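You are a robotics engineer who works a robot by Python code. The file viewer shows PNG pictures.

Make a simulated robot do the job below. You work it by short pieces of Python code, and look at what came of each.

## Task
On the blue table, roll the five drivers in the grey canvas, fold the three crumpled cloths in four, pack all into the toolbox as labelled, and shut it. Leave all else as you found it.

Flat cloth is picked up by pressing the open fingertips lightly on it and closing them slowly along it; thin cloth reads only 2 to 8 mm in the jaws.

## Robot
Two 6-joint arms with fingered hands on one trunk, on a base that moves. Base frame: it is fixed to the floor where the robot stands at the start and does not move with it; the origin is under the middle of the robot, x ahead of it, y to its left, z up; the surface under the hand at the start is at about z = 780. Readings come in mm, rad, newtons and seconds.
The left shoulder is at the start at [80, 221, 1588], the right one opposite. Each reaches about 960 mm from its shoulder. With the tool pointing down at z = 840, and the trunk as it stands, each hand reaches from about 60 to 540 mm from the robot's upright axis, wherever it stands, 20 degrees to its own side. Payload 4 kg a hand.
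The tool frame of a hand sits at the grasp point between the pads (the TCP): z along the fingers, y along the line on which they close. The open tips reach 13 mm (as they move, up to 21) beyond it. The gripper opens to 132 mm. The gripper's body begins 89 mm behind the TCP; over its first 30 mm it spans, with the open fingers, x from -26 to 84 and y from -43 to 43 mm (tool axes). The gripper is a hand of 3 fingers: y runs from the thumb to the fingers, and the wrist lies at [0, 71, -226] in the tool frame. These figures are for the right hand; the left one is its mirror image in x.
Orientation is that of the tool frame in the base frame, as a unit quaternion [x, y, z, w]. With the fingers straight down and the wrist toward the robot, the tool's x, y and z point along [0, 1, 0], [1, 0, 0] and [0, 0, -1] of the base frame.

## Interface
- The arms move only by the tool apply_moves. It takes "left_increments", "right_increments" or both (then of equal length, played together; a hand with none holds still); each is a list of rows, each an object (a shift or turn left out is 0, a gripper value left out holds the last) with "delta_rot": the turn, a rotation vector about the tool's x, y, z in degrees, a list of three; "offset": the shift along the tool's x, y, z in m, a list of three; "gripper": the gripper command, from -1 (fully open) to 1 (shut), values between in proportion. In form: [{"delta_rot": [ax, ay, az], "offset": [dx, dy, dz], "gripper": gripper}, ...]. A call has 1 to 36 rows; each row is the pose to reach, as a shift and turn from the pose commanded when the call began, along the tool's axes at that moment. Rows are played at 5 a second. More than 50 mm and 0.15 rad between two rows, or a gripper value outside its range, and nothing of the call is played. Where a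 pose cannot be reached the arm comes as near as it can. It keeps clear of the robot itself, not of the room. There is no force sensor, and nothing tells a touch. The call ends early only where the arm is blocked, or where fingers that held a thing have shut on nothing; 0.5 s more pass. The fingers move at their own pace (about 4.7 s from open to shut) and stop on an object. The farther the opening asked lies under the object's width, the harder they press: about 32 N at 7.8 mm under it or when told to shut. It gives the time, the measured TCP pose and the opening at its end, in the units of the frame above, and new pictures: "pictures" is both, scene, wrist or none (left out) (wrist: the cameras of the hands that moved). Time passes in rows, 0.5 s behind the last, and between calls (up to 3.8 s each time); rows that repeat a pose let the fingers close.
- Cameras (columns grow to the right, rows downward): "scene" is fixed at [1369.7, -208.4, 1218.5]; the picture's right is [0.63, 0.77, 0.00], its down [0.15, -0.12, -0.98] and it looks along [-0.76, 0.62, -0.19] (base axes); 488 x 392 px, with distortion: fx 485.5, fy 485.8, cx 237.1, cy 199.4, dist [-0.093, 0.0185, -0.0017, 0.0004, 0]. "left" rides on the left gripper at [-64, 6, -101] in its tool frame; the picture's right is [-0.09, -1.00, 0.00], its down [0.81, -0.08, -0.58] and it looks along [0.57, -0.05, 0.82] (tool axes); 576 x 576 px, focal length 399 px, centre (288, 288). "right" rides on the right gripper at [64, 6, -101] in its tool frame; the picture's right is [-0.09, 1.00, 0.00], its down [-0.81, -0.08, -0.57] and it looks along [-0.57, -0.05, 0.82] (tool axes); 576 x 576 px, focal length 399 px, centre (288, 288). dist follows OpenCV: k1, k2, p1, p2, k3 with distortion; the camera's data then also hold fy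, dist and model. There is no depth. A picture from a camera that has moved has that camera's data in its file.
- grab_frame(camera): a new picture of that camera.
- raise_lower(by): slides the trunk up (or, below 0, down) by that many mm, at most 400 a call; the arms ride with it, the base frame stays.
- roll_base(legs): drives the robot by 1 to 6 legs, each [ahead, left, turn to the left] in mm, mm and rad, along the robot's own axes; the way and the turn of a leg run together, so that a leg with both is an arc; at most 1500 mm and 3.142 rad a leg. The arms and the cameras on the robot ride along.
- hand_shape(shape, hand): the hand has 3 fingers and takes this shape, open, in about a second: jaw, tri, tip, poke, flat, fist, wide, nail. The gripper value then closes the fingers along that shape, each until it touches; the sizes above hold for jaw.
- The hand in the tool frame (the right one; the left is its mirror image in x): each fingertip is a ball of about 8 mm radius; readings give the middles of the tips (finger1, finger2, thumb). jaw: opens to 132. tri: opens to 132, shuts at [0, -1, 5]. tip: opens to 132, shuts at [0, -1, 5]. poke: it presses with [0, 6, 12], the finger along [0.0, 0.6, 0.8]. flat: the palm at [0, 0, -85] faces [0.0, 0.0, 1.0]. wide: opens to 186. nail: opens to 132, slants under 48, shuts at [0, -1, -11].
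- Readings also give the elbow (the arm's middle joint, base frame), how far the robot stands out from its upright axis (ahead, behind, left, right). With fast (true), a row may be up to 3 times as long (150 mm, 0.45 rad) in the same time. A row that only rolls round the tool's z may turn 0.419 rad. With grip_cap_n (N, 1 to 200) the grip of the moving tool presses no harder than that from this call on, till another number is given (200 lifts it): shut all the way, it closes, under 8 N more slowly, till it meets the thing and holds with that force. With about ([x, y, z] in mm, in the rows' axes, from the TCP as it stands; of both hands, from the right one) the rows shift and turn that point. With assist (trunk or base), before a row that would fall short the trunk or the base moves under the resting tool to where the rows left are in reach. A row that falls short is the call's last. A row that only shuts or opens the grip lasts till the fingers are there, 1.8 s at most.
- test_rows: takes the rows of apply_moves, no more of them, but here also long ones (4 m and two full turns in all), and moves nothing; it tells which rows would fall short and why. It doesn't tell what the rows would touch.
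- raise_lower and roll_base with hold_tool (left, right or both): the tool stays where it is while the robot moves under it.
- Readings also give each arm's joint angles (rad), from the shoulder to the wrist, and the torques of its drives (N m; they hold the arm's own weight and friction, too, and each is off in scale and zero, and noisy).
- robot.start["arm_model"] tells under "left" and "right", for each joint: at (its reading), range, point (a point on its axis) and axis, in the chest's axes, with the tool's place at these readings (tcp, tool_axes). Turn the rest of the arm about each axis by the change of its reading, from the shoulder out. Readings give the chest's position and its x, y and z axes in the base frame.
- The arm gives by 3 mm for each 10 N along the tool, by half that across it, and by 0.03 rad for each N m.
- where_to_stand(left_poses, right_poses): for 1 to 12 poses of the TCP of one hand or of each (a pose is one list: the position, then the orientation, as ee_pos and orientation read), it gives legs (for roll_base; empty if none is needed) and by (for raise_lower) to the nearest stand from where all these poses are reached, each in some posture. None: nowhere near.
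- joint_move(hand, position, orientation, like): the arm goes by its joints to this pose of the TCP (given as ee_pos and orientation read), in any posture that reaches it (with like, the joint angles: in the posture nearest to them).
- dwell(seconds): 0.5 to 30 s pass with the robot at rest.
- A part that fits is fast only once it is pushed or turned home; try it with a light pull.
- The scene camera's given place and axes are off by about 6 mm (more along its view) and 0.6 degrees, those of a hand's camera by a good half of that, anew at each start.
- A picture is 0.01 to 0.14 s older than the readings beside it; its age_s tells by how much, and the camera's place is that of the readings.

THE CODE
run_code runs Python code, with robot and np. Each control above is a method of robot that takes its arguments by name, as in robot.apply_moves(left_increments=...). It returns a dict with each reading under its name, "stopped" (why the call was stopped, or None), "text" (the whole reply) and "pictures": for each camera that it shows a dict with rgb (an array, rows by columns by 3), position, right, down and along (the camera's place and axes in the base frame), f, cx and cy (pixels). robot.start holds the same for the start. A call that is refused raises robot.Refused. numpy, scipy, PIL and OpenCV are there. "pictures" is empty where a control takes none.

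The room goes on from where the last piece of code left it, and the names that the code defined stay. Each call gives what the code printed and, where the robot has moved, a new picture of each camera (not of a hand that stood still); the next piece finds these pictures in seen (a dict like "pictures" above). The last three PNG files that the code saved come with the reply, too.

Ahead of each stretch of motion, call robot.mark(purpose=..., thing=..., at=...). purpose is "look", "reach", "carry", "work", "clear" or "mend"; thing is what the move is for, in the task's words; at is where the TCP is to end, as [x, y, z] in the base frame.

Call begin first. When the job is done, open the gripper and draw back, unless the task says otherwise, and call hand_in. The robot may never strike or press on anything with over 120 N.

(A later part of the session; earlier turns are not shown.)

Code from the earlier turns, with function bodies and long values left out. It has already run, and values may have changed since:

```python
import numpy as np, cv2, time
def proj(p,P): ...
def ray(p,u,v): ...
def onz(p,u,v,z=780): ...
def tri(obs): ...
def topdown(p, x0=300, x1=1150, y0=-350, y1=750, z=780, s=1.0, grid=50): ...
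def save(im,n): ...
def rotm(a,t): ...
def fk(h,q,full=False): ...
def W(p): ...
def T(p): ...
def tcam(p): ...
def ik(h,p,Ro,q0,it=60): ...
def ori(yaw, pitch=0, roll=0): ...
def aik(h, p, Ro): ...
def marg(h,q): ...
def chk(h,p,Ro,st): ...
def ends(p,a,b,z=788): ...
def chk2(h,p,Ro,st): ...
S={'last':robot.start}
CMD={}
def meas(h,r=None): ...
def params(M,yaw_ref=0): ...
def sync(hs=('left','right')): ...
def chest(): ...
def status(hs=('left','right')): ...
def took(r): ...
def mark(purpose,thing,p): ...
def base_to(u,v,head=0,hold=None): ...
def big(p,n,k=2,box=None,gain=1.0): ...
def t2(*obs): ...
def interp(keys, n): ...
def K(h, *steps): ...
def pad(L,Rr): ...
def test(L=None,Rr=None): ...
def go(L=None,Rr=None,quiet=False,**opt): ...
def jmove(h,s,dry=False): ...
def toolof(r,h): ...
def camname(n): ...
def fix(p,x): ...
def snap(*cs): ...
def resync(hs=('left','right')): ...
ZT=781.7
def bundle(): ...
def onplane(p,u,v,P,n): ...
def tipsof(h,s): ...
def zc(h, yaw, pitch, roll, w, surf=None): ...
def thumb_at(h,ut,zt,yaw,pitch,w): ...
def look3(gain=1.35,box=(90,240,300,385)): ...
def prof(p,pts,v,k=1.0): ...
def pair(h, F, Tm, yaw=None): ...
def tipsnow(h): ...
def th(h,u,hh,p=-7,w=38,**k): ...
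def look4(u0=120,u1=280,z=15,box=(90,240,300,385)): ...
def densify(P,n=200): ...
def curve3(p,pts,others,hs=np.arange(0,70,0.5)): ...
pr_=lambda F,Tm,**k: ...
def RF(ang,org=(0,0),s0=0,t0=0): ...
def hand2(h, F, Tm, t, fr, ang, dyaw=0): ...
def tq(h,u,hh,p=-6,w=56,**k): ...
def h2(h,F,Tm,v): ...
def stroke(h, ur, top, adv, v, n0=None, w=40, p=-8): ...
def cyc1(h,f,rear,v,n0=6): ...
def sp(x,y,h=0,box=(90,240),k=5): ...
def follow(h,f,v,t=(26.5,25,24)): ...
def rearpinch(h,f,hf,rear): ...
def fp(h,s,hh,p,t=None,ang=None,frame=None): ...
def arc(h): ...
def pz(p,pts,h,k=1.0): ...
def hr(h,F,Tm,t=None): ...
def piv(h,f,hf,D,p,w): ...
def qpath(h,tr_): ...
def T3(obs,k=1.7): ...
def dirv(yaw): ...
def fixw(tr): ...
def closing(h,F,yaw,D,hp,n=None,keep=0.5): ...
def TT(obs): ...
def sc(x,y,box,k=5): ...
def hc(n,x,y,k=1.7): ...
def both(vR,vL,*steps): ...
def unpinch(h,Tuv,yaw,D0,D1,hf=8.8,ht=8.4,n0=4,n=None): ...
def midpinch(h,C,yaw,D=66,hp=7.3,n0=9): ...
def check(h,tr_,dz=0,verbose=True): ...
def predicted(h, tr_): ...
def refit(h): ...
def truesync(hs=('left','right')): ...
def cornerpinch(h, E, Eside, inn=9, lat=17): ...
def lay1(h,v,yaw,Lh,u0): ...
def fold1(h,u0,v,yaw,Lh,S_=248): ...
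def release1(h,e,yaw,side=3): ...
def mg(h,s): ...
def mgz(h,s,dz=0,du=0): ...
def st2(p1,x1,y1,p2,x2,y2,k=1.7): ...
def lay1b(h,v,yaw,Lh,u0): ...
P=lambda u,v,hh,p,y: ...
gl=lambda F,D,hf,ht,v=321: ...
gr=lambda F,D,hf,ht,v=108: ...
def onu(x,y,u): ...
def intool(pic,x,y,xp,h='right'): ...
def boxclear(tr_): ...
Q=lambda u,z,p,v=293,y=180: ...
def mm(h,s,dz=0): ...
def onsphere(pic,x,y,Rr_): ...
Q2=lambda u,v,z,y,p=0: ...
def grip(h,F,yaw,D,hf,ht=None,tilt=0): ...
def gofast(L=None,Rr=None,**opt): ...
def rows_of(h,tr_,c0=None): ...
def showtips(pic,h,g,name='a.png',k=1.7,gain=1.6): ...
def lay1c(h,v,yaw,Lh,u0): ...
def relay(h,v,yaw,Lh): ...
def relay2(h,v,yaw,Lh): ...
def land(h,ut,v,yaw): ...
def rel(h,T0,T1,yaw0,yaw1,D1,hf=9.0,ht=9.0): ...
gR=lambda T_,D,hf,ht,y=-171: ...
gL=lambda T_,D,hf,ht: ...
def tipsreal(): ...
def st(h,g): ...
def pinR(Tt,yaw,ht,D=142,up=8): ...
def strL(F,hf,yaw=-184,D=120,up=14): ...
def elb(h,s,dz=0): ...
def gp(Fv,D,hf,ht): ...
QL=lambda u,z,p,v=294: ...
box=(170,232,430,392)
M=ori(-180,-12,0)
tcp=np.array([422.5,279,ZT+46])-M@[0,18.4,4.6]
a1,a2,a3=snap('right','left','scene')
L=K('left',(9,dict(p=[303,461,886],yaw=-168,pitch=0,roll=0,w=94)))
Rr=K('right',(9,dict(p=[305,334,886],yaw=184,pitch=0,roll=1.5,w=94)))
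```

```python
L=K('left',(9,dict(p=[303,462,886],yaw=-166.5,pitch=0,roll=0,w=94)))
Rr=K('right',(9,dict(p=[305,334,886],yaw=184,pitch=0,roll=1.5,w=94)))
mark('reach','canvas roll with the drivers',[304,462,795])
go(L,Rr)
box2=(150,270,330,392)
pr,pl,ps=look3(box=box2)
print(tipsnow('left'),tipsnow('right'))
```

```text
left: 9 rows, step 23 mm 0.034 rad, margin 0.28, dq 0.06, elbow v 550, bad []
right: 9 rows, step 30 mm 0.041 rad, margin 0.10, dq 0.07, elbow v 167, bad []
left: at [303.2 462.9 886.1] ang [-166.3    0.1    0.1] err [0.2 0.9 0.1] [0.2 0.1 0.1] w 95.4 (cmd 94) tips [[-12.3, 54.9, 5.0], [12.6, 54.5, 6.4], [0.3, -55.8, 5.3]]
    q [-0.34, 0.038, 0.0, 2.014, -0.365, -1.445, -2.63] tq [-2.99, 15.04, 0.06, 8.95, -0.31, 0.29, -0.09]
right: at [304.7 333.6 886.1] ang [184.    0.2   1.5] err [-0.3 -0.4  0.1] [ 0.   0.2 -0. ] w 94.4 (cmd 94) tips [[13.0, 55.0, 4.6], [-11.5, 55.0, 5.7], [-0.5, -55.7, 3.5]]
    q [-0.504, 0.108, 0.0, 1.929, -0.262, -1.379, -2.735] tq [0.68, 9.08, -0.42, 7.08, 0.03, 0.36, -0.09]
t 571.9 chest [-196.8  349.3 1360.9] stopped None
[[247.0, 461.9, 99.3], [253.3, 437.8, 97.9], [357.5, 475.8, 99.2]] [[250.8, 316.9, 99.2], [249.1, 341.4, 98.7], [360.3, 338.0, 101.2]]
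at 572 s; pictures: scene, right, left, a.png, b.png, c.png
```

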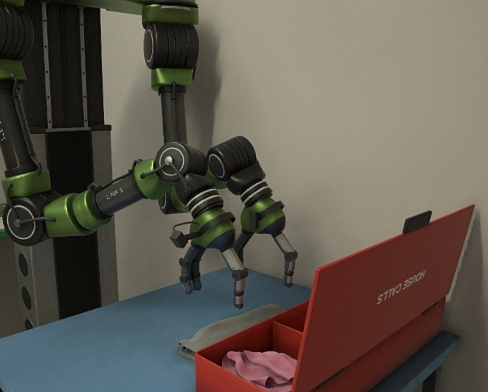

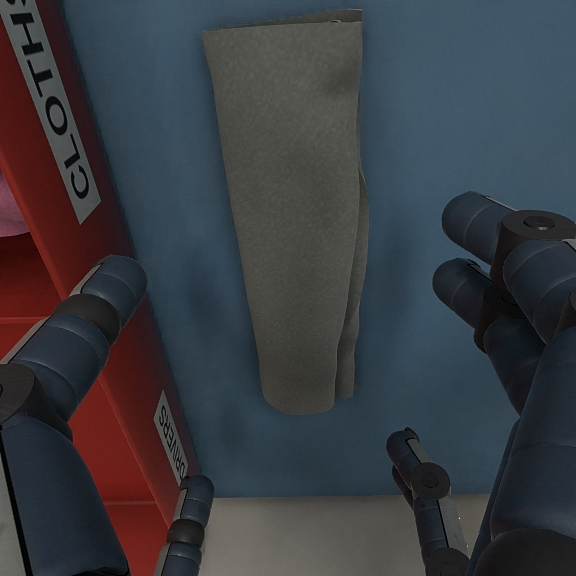

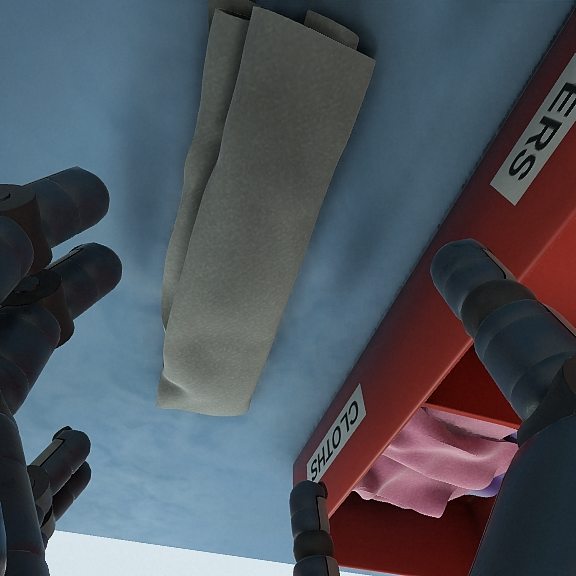

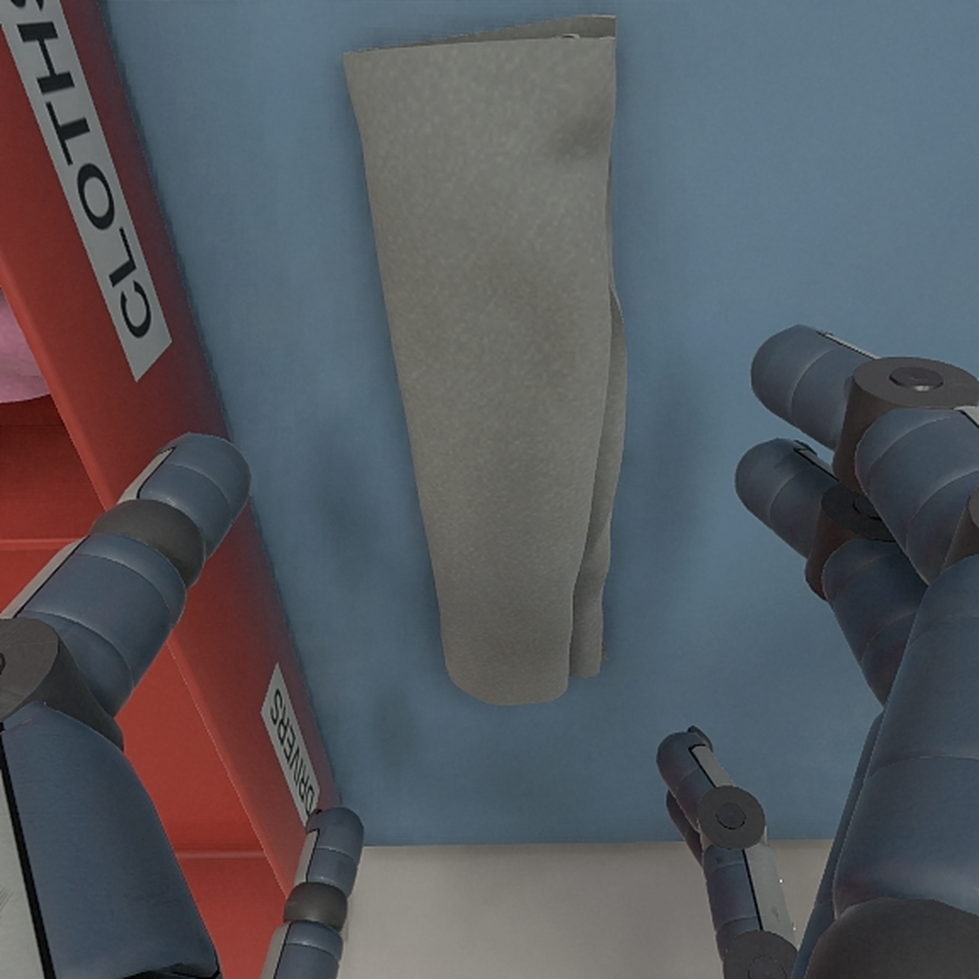

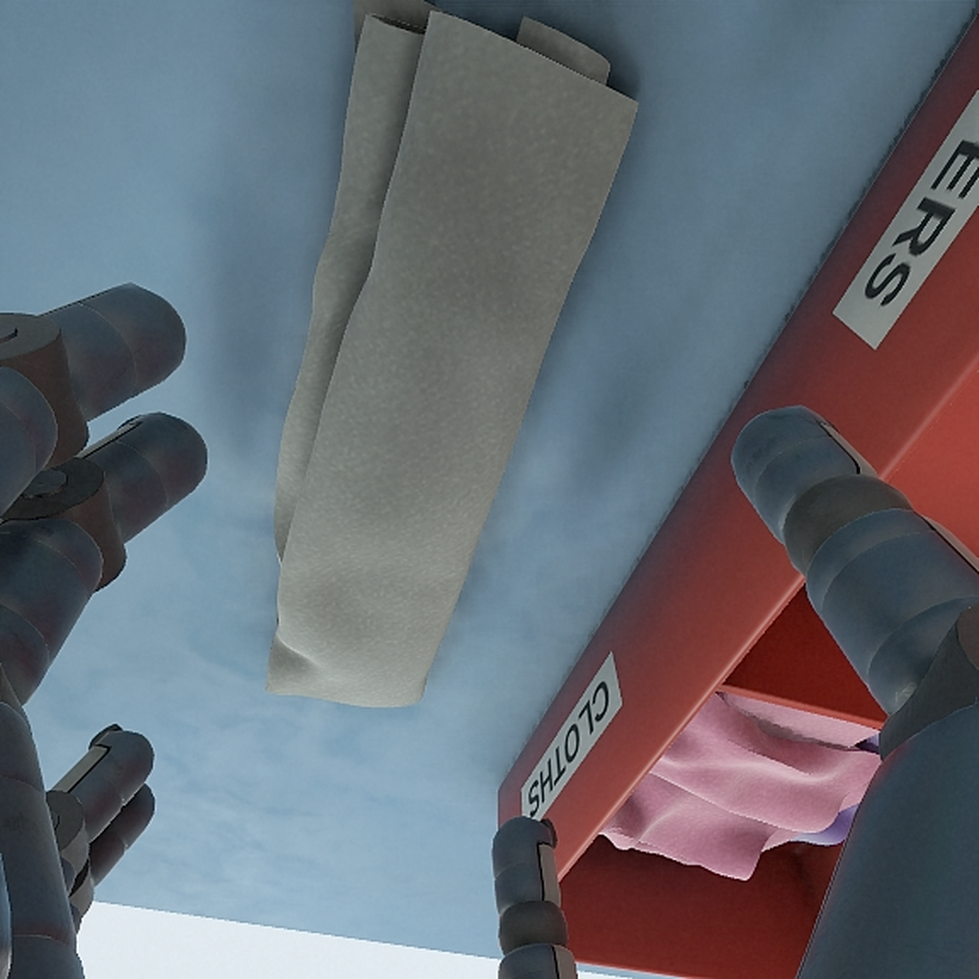

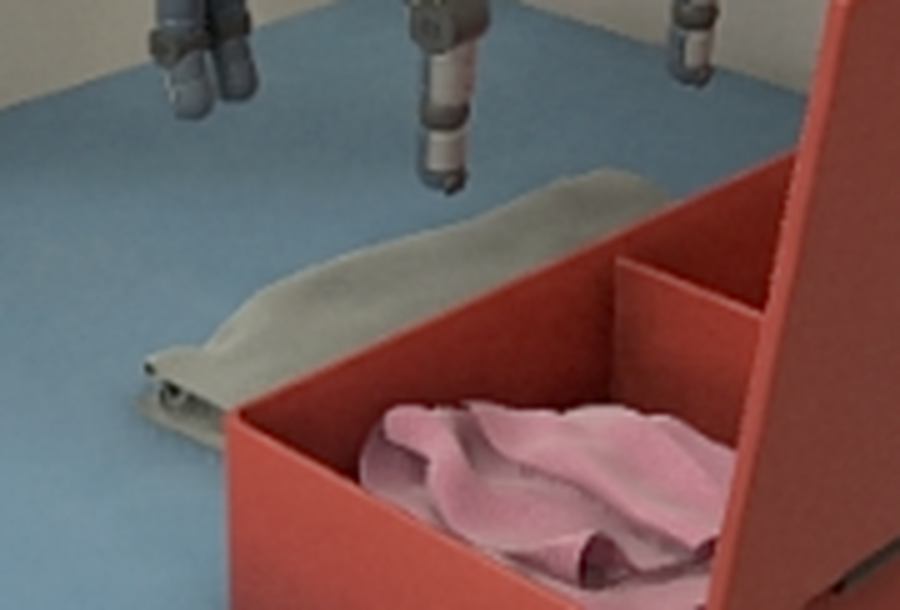

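```python
big(a1,'a.png',10,(310,295,420,365),gain=1.7)
big(pl,'b.png',5,(190,0,400,120),gain=1.7)
big(ps,'c.png',16,(172,328,222,368),gain=1.5)
print('top edge left end',TT([hc('left',431,11),hc('right',568,690)]))
print('inner left end',TT([hc('left',365,14),hc('right',600,673)]))
print('top edge right end',TT([hc('left',267,691),hc('right',615,37)]))
print('rear right end',TT([hc('left',422,703),hc('right',345,53)]))
print('rear left end',TT([hc('left',638,100),hc('right',449,677)]))
print('top/inner junction',TT([hc('left',283,563),hc('right',611,288)]))
print('bottom right corner',pz(pr,[(616,16)],2,1.7))
for h in(3,12,22): print(h,'front',pz(pr,[(625,350),(620,470),(610,570),(603,650)],h,1.7),'rear',pz(pr,[(372,220),(400,370),(425,550),(445,660)],h,1.7))
for h in(3,12,22): print(h,'front',pz(pl,[(275,520),(292,400),(315,280),(340,170),(355,30)],h,1.7),'rear',pz(pl,[(470,560),(525,410),(580,260),(625,140)],h,1.7))
```

```text
top edge left end ([274.7, 516.9, 15.1], [2.2, 1.1])
inner left end ([260.2, 511.3, 10.5], [2.2, 1.1])
top edge right end ([275.1, 272.6, 17.8], [1.0, 1.8])
rear right end ([340.0, 274.7, 9.2], [0.1, 0.2])
rear left end ([328.4, 516.3, 7.1], [2.2, 1.2])
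top/inner junction ([269.2, 335.6, 7.9], [1.4, 1.8])
bottom right corner [[273.0, 269.0]]
3 front [[263.0, 358.0], [260.0, 405.0], [260.0, 455.0], [259.0, 505.0]] rear [[340.0, 316.0], [336.0, 363.0], [335.0, 442.0], [331.0, 510.0]]
12 front [[265.0, 354.0], [262.0, 399.0], [262.0, 447.0], [261.0, 494.0]] rear [[338.0, 313.0], [335.0, 359.0], [333.0, 434.0], [330.0, 499.0]]
22 front [[267.0, 349.0], [265.0, 392.0], [264.0, 437.0], [263.0, 482.0]] rear [[336.0, 311.0], [333.0, 354.0], [332.0, 425.0], [329.0, 486.0]]
3 front [[262.0, 351.0], [259.0, 402.0], [259.0, 443.0], [260.0, 475.0], [257.0, 507.0]] rear [[336.0, 356.0], [333.0, 423.0], [330.0, 474.0], [329.0, 507.0]]
12 front [[263.0, 358.0], [260.0, 407.0], [260.0, 447.0], [261.0, 477.0], [258.0, 508.0]] rear [[333.0, 363.0], [331.0, 428.0], [328.0, 476.0], [327.0, 507.0]]
22 front [[264.0, 367.0], [262.0, 413.0], [262.0, 451.0], [262.0, 479.0], [260.0, 508.0]] rear [[331.0, 371.0], [328.0, 432.0], [326.0, 479.0], [325.0, 508.0]]
at 572 s; pictures: a.png, b.png, c.png
```

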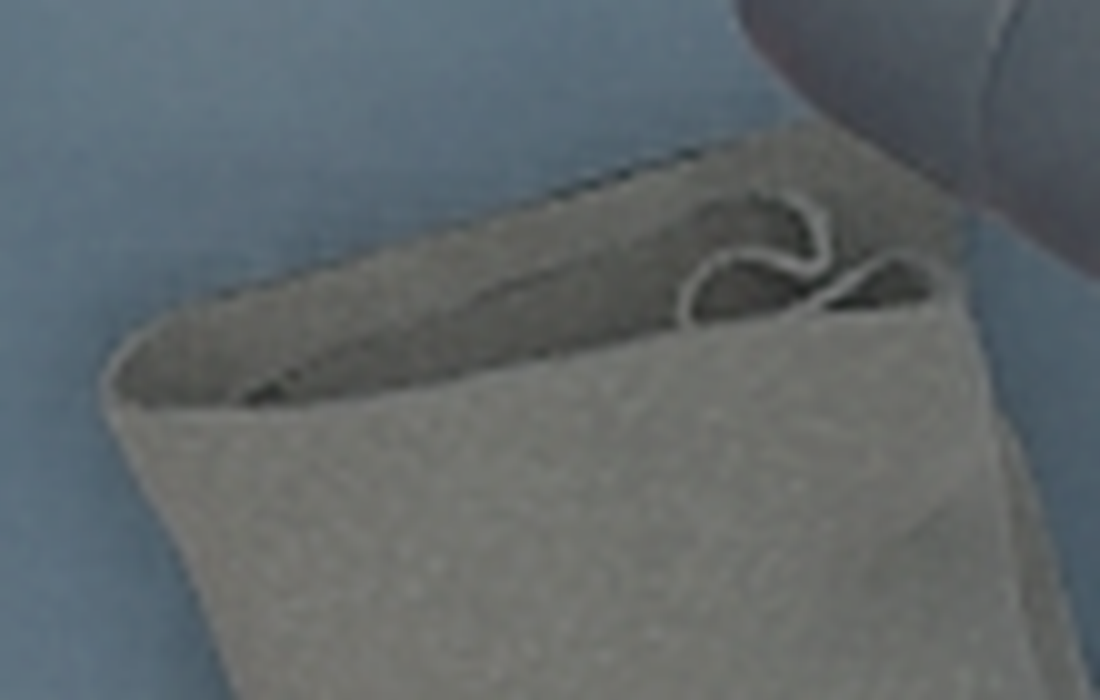

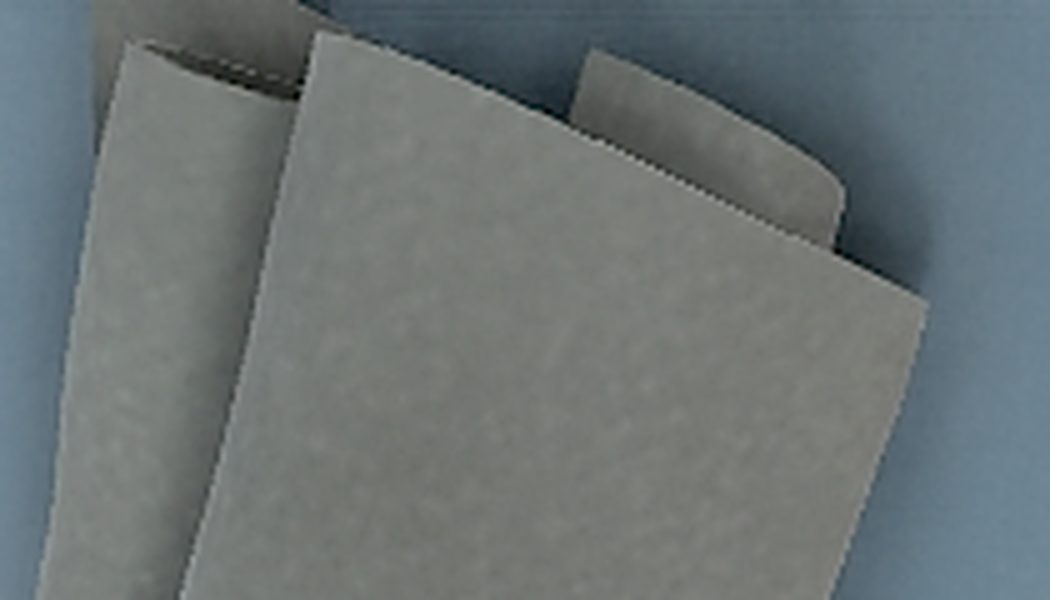

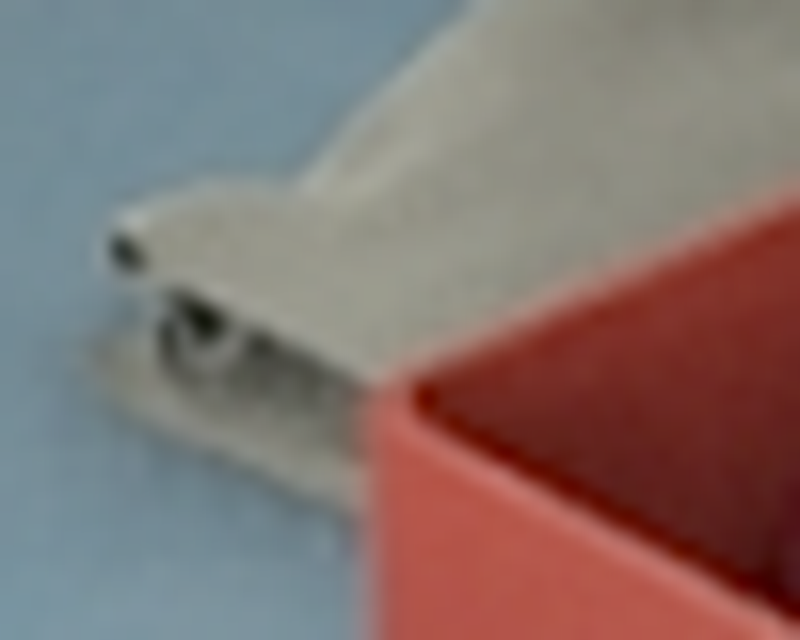

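```python
mark('reach','canvas roll with the drivers',[296,462,795.5])
r=took(robot.raise_lower(by=-35));CMD['left'][2]-=35;CMD['right'][2]-=35;truesync();print(r['stopped'])
L=K('left',(3,dict(p=[296,462,815],yaw=-166.5,pitch=0,roll=0)),(3,dict(p=[296,462,795.6])))
Rr=K('right',(3,dict(p=[303,335,815],yaw=184,pitch=0.6,roll=1.0)),(3,dict(p=[303,335,795.3])))
go(L,Rr)
print(tipsnow('left'),tipsnow('right'))
pr,pl,ps=look3(box=box2)
```

```text
left shift [0.3 0.  0.2] [-0.  0. -0.]
right shift [-0.3  0.3 -0.7] [0. 0. 0.]
None
left: 6 rows, step 15 mm 0.000 rad, margin 0.38, dq 0.04, elbow v 558, bad []
right: 6 rows, step 14 mm 0.006 rad, margin 0.27, dq 0.04, elbow v 166, bad []
left: at [295.4 462.6 795.6] ang [-166.3    0.1    0.1] err [-0.6  0.6  0. ] [0.2 0.1 0.1] w 95.4 (cmd 94) tips [[-12.3, 54.9, 5.0], [12.6, 54.5, 6.4], [0.3, -55.8, 5.3]]
    q [-0.349, -0.023, 0.0, 1.916, -0.38, -1.3, -2.566] tq [-3.13, 13.76, 0.29, 10.05, -0.37, 0.27, 0.11]
right: at [303.  334.5 796.3] ang [184.    0.3   1.1] err [ 0.  -0.5  1. ] [ 0.  -0.3  0.1] w 94.4 (cmd 94) tips [[13.0, 55.0, 4.6], [-11.5, 55.0, 5.7], [-0.5, -55.7, 3.5]]
    q [-0.511, 0.066, 0.0, 1.817, -0.284, -1.23, -2.688] tq [-0.76, 8.14, -0.72, 6.48, 0.04, 0.31, -0.06]
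t 575.3 chest [-197.   349.4 1324.8] stopped None
[[239.2, 461.6, 8.8], [245.5, 437.5, 7.4], [349.7, 475.5, 8.7]] [[249.1, 317.8, 9.3], [247.4, 342.2, 8.7], [358.6, 338.9, 11.5]]
at 575 s; pictures: scene, right, left, a.png, b.png, c.png
```

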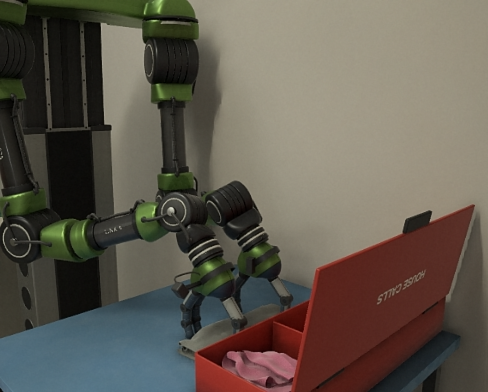

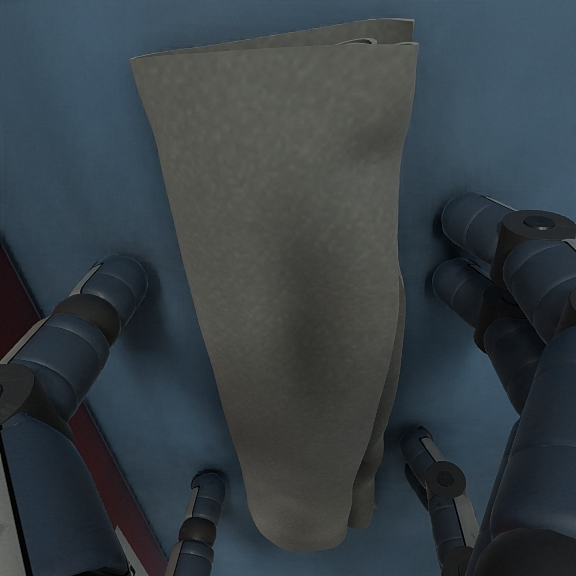

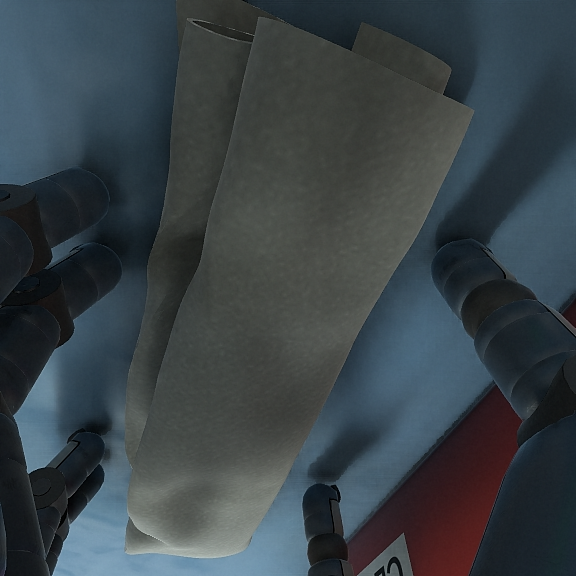

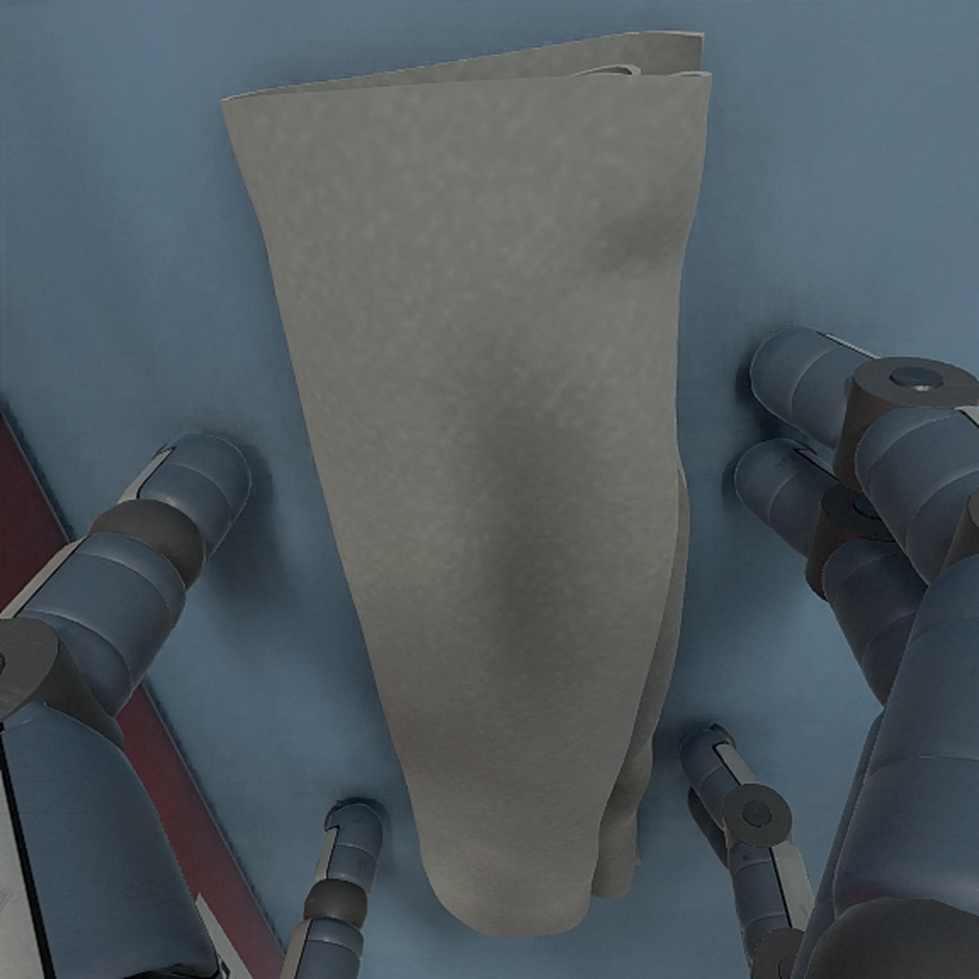

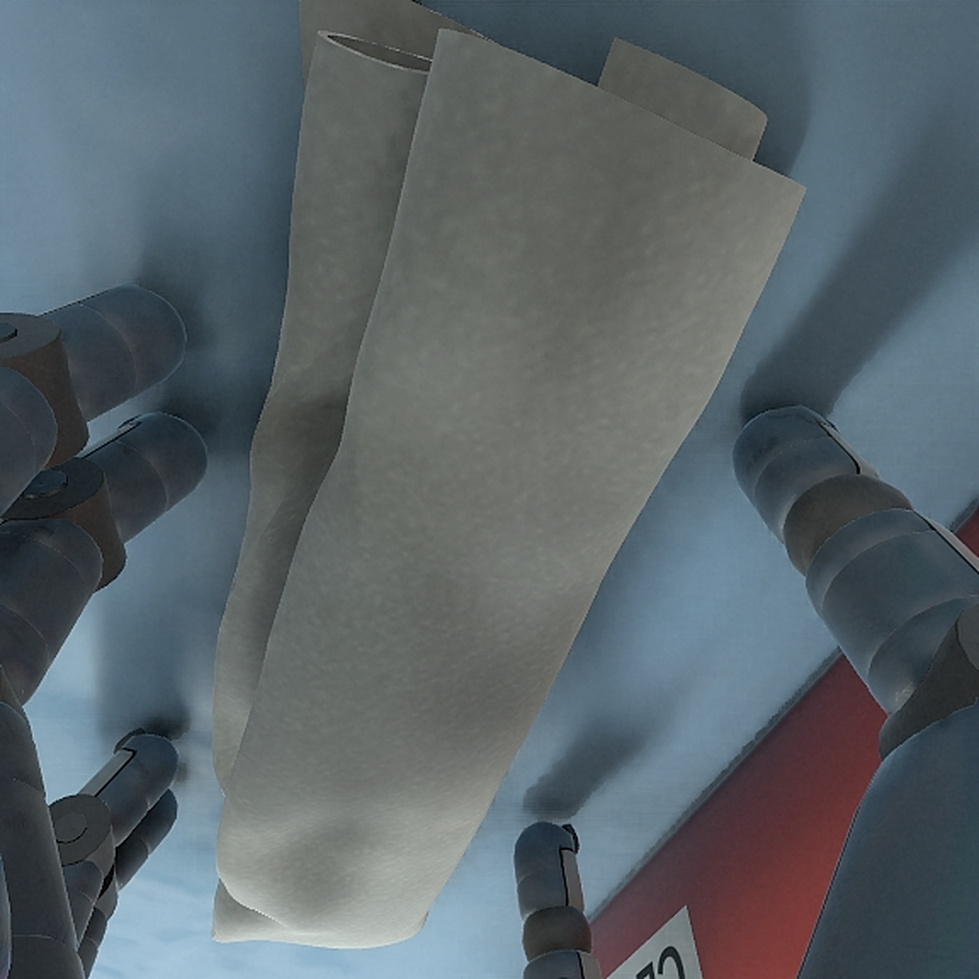

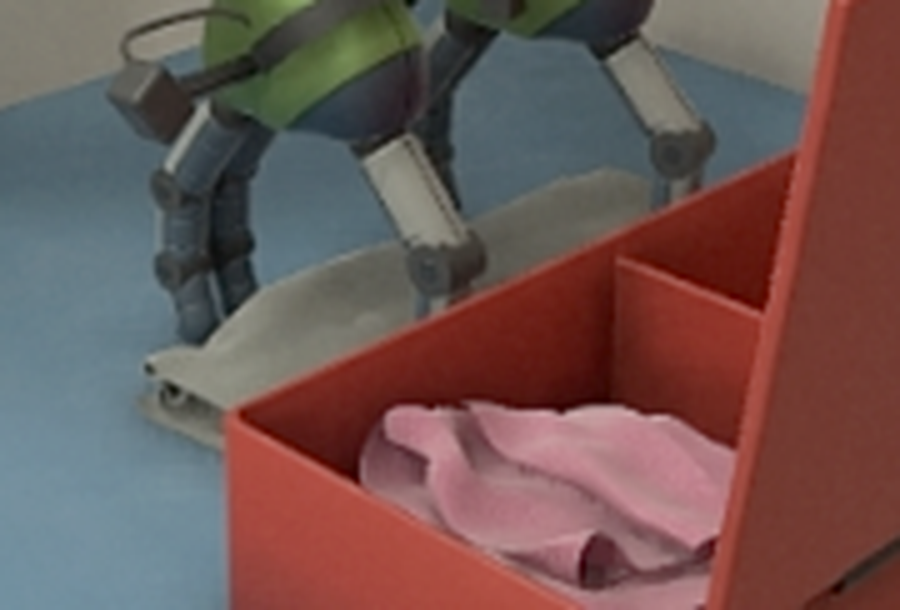

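```python
L=K('left',(13,dict(w=24)),(1,dict(w=24)))
Rr=K('right',(2,dict(w=83.2,dz=-1.3,pitch=-0.8)),(11,dict(w=24)),(1,dict(w=24)))
go(L,Rr,grip_cap_n=12)
print(tipsnow('left'),tipsnow('right'));tipsreal()
pr,pl,ps=look3(box=box2)
```

```text
left: 14 rows, step 0 mm 0.000 rad, margin 0.43, dq 0.00, elbow v 558, bad []
right: 14 rows, step 1 mm 0.014 rad, margin 0.31, dq 0.01, elbow v 162, bad []
left: at [295.6 461.5 795.5] ang [-166.3    0.1    0.1] err [-0.4 -0.5 -0.1] [0.2 0.1 0.1] w 20.6 (cmd 24) tips [[-12.2, 17.3, 4.9], [11.9, 18.3, 5.8], [-1.0, -17.4, 4.3]]
    q [-0.351, -0.021, 0.0, 1.915, -0.382, -1.3, -2.564] tq [-2.54, 12.17, 0.12, 9.42, -0.38, 0.38, 0.0]
right: at [303.  334.8 794.8] ang [184.   -0.8   0.8] err [-0.  -0.2  0.8] [-0.   0.  -0.2] w 22.3 (cmd 24) tips [[12.3, 17.0, 4.5], [-11.8, 18.4, 4.9], [0.4, -20.5, 3.7]]
    q [-0.51, 0.08, 0.0, 1.799, -0.278, -1.251, -2.695] tq [-0.42, 8.6, -0.14, 6.63, -0.04, 0.23, 0.09]
t 583.2 chest [-197.3  349.4 1324.9] stopped None
[[275.9, 469.3, 8.9], [280.7, 445.7, 8.0], [312.3, 466.6, 9.5]] [[286.8, 321.4, 8.6], [283.7, 345.3, 8.6], [323.4, 335.9, 9.1]]
left [[276.0, 469.0, 8.0], [281.0, 446.0, 8.0], [314.0, 466.0, 9.0]]
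right [[287.0, 321.0, 7.0], [284.0, 346.0, 8.0], [322.0, 336.0, 8.0]]
at 583 s; pictures: scene, right, left, a.png, b.png, c.png
```

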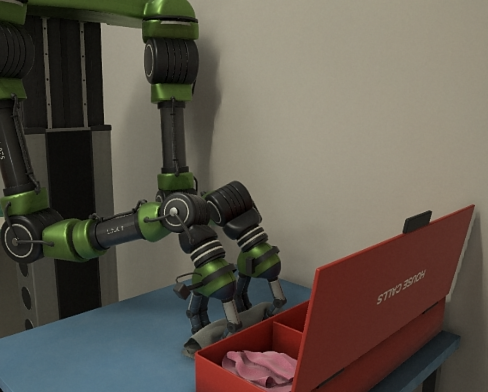

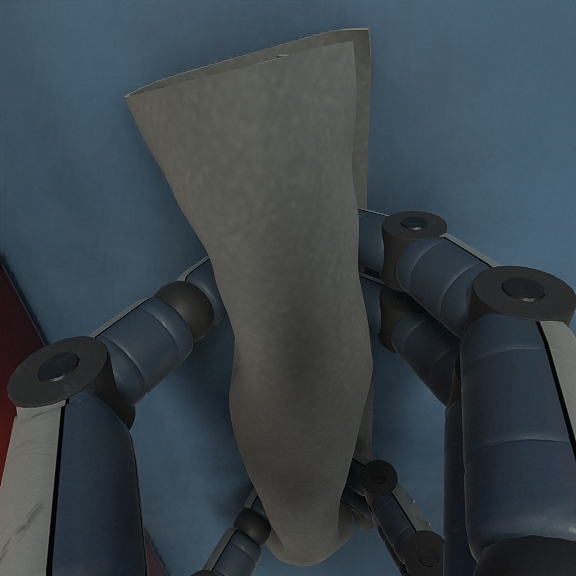

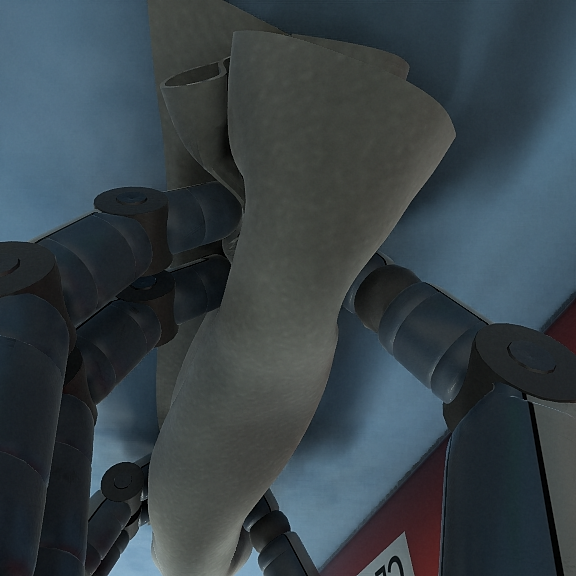

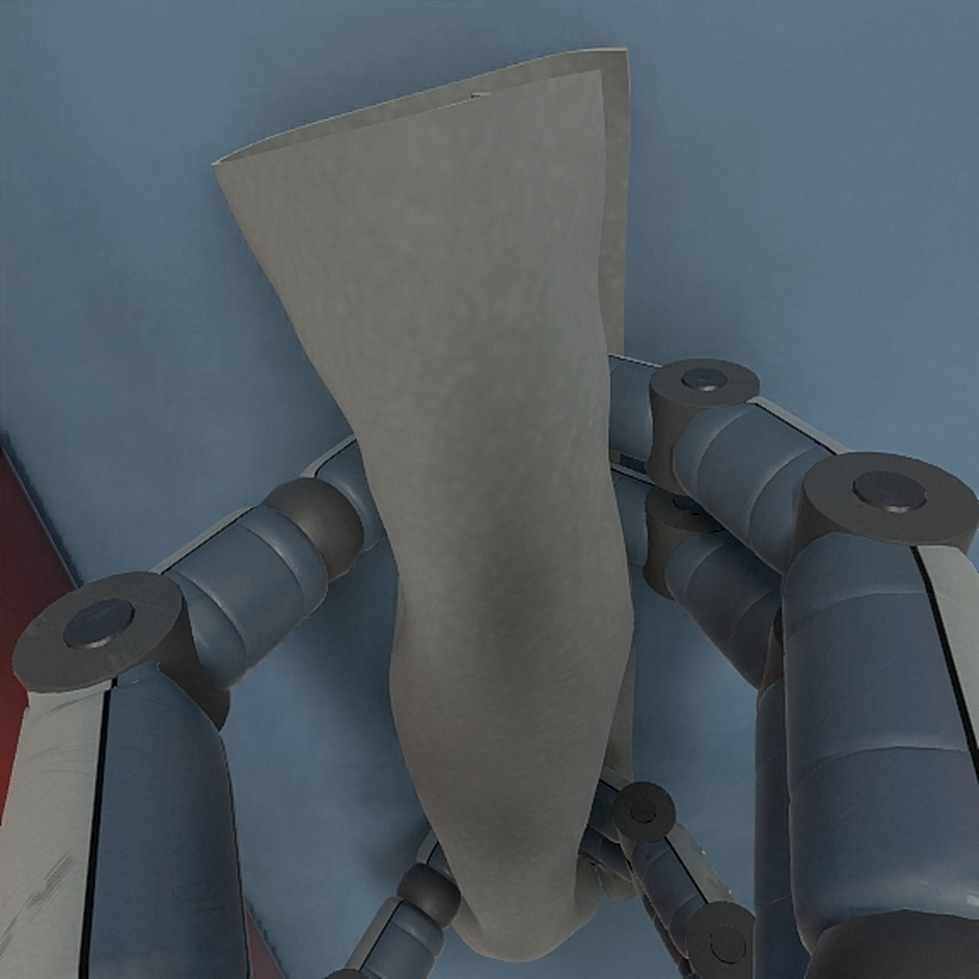

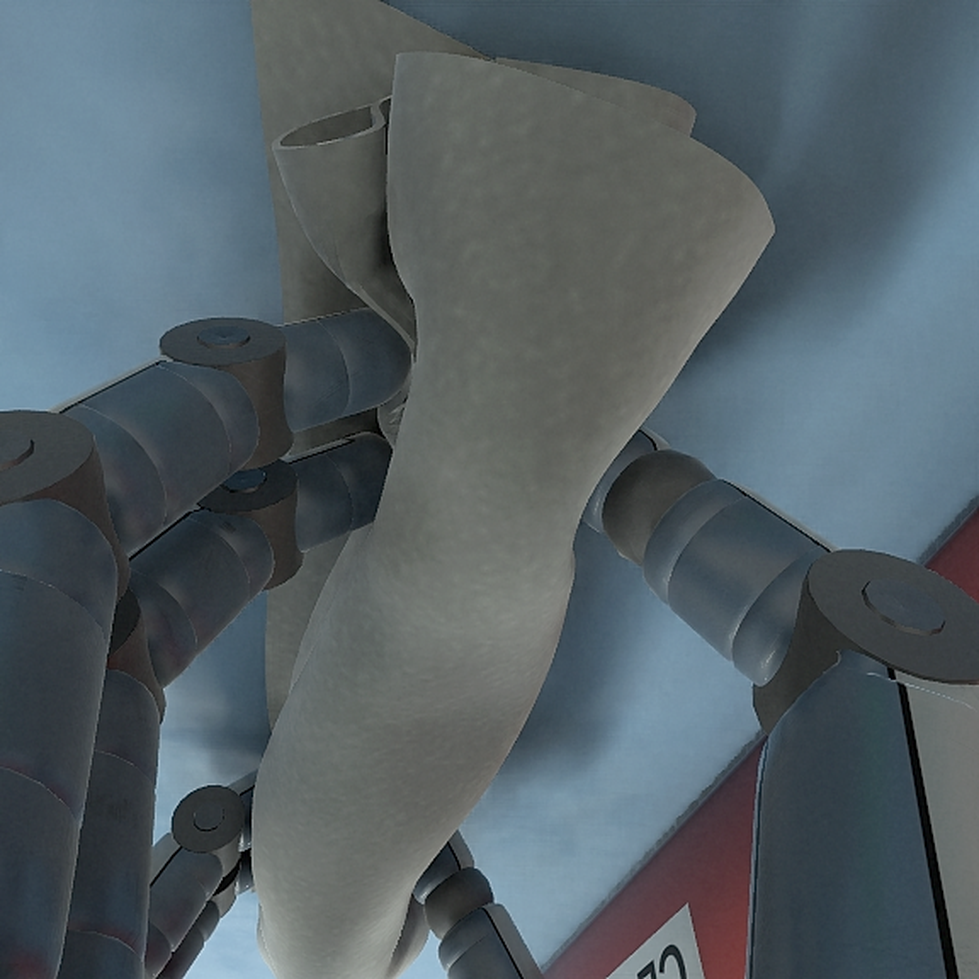

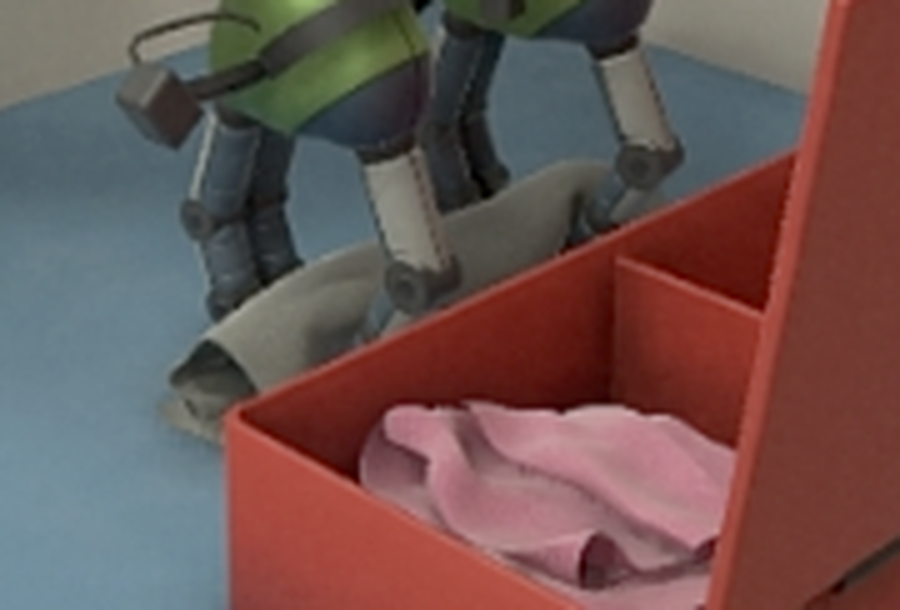

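```python
L=K('left',(1,dict(w=15)),(1,dict(w=4)))
Rr=K('right',(1,dict(w=15)),(1,dict(w=4)))
go(L,Rr,grip_cap_n=12)
print(tipsnow('left'),tipsnow('right'));tipsreal()
pr,pl,ps=look3(box=box2)
```

```text
left: 2 rows, step 0 mm 0.000 rad, margin 0.43, dq 0.00, elbow v 558, bad []
right: 2 rows, step 0 mm 0.000 rad, margin 0.31, dq 0.00, elbow v 162, bad []
left: at [295.6 461.5 795.4] ang [-166.3    0.1    0.1] err [-0.4 -0.5 -0.2] [0.2 0.1 0.1] w 19.7 (cmd 4) tips [[-10.9, 17.0, 4.7], [11.9, 18.3, 5.8], [0.2, -15.8, 3.2]]
    q [-0.351, -0.021, 0.0, 1.913, -0.382, -1.3, -2.564] tq [-2.39, 12.64, 0.53, 9.62, -0.36, 0.26, 0.04]
right: at [303.  334.7 794.7] ang [184.   -1.    0.8] err [-0.  -0.3  0.7] [-0.  -0.2 -0.2] w 19.0 (cmd 4) tips [[11.6, 14.6, 4.4], [-11.8, 16.2, 5.5], [-0.2, -15.3, 3.0]]
    q [-0.508, 0.08, 0.0, 1.799, -0.276, -1.251, -2.695] tq [1.24, 7.07, -0.82, 5.91, 0.0, 0.25, -0.15]
t 584.1 chest [-197.2  349.5 1324.9] stopped None
[[276.5, 468.1, 9.0], [280.7, 445.7, 7.9], [311.0, 465.1, 10.5]] [[289.1, 322.1, 8.6], [285.9, 345.4, 7.9], [318.2, 336.0, 9.8]]
left [[277.0, 469.0, 8.0], [281.0, 446.0, 8.0], [312.0, 465.0, 10.0]]
right [[289.0, 322.0, 8.0], [285.0, 346.0, 8.0], [319.0, 336.0, 9.0]]
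at 585 s; pictures: scene, a.png, b.png, c.png
```

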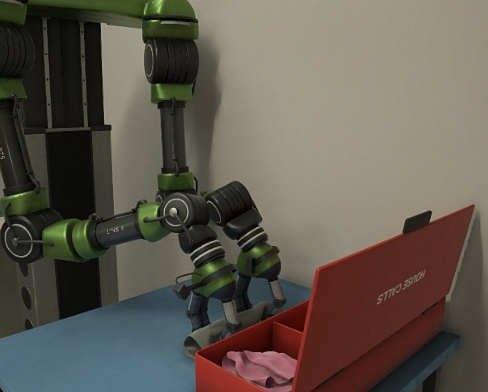

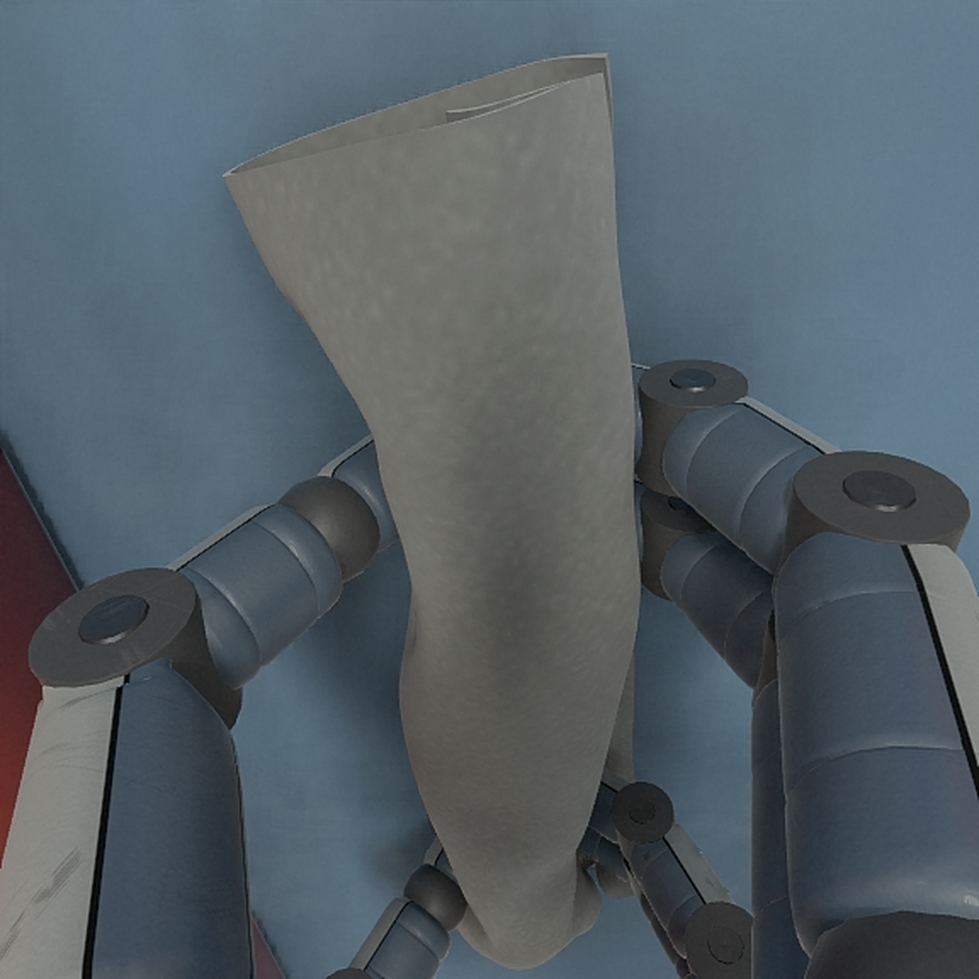

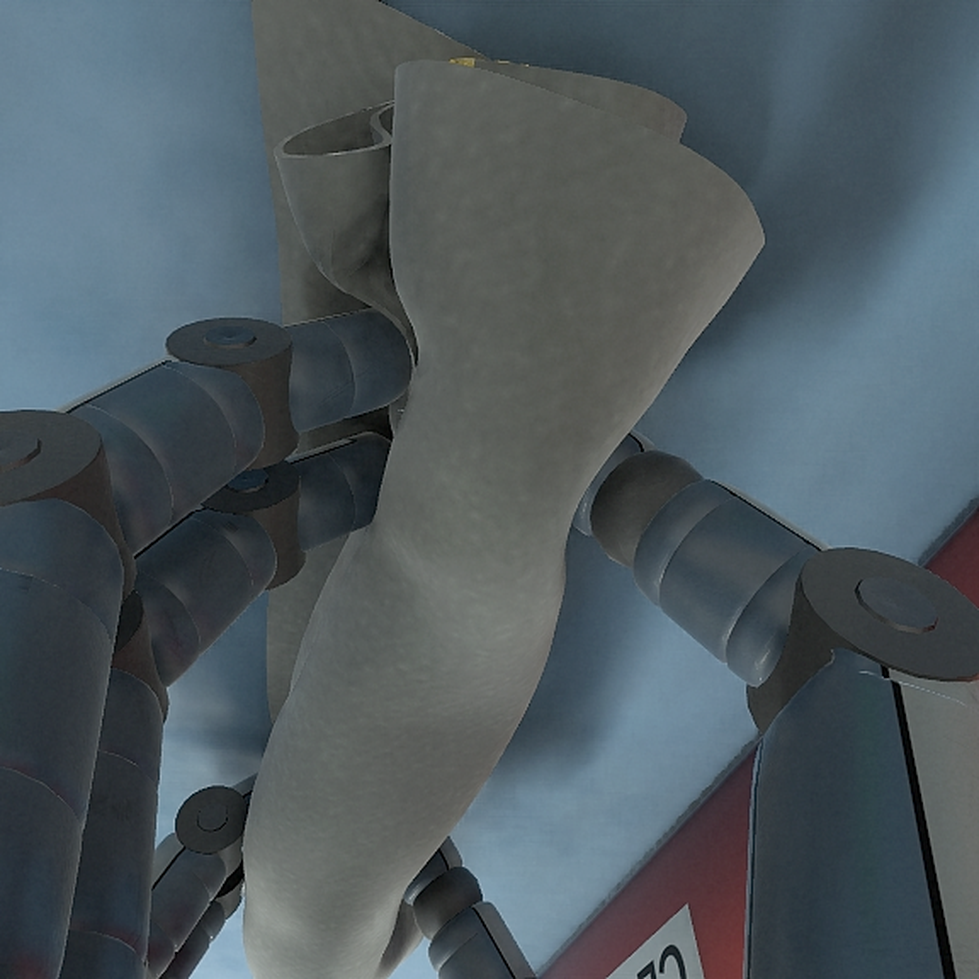

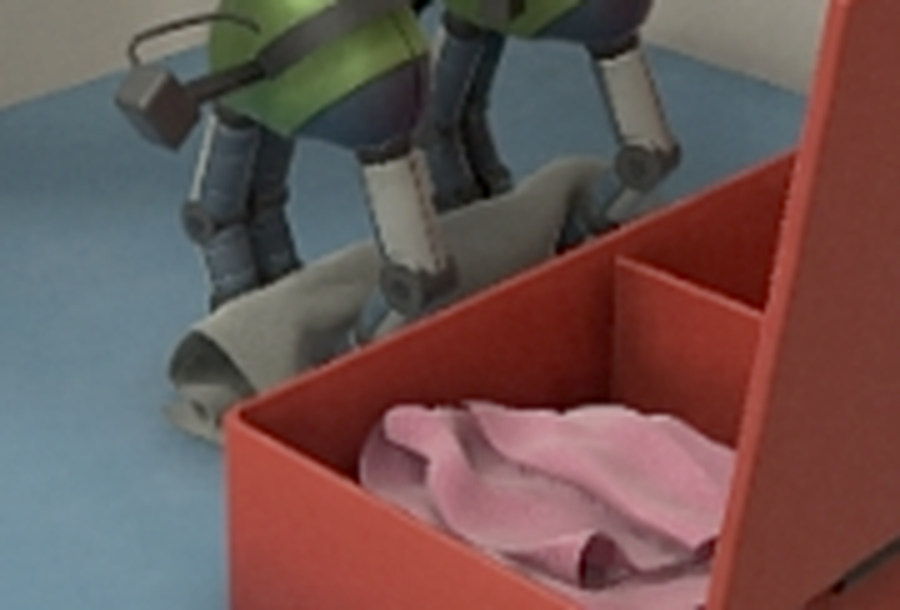

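```python
mark('carry','canvas roll with the drivers',[487,595,798])
L=K('left',(2,dict(dz=10)),(4,dict(dz=45,dv=14)))
Rr=K('right',(2,dict(dz=10)),(4,dict(dz=45,dv=14)))
go(L,Rr)
print(tipsnow('left'),tipsnow('right'))
box3=(160,250,340,392)
pr,pl,ps=look3(box=box3)
```

```text
left: 6 rows, step 15 mm 0.000 rad, margin 0.34, dq 0.04, elbow v 557, bad []
right: 6 rows, step 15 mm 0.000 rad, margin 0.29, dq 0.04, elbow v 175, bad []
left: at [295.4 476.3 850.3] ang [-166.3    0.1    0.1] err [-0.6  0.3 -0.3] [0.2 0.1 0.1] w 19.6 (cmd 4) tips [[-12.0, 17.8, 5.0], [11.5, 17.6, 4.9], [0.2, -15.8, 3.2]]
    q [-0.314, 0.009, 0.0, 2.049, -0.349, -1.442, -2.656] tq [-2.32, 14.46, 0.23, 9.8, -0.34, 0.36, -0.02]
right: at [303.1 348.8 848.8] ang [184.   -0.9   0.7] err [ 0.1 -0.2 -0.2] [-0.  -0.1 -0.3] w 18.9 (cmd 4) tips [[11.6, 14.6, 4.4], [-12.4, 16.1, 5.2], [-0.2, -15.3, 3.0]]
    q [-0.539, 0.136, 0.0, 1.894, -0.284, -1.403, -2.709] tq [0.48, 9.78, 0.14, 6.83, -0.03, 0.21, -0.13]
t 587.1 chest [-196.8  349.6 1324.8] stopped None
[[275.3, 483.7, 63.6], [281.1, 460.9, 63.7], [310.9, 479.8, 65.4]] [[289.3, 336.3, 62.7], [286.1, 360.2, 62.3], [318.3, 350.2, 63.9]]
at 588 s; pictures: scene, right, left, a.png, b.png, c.png
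```

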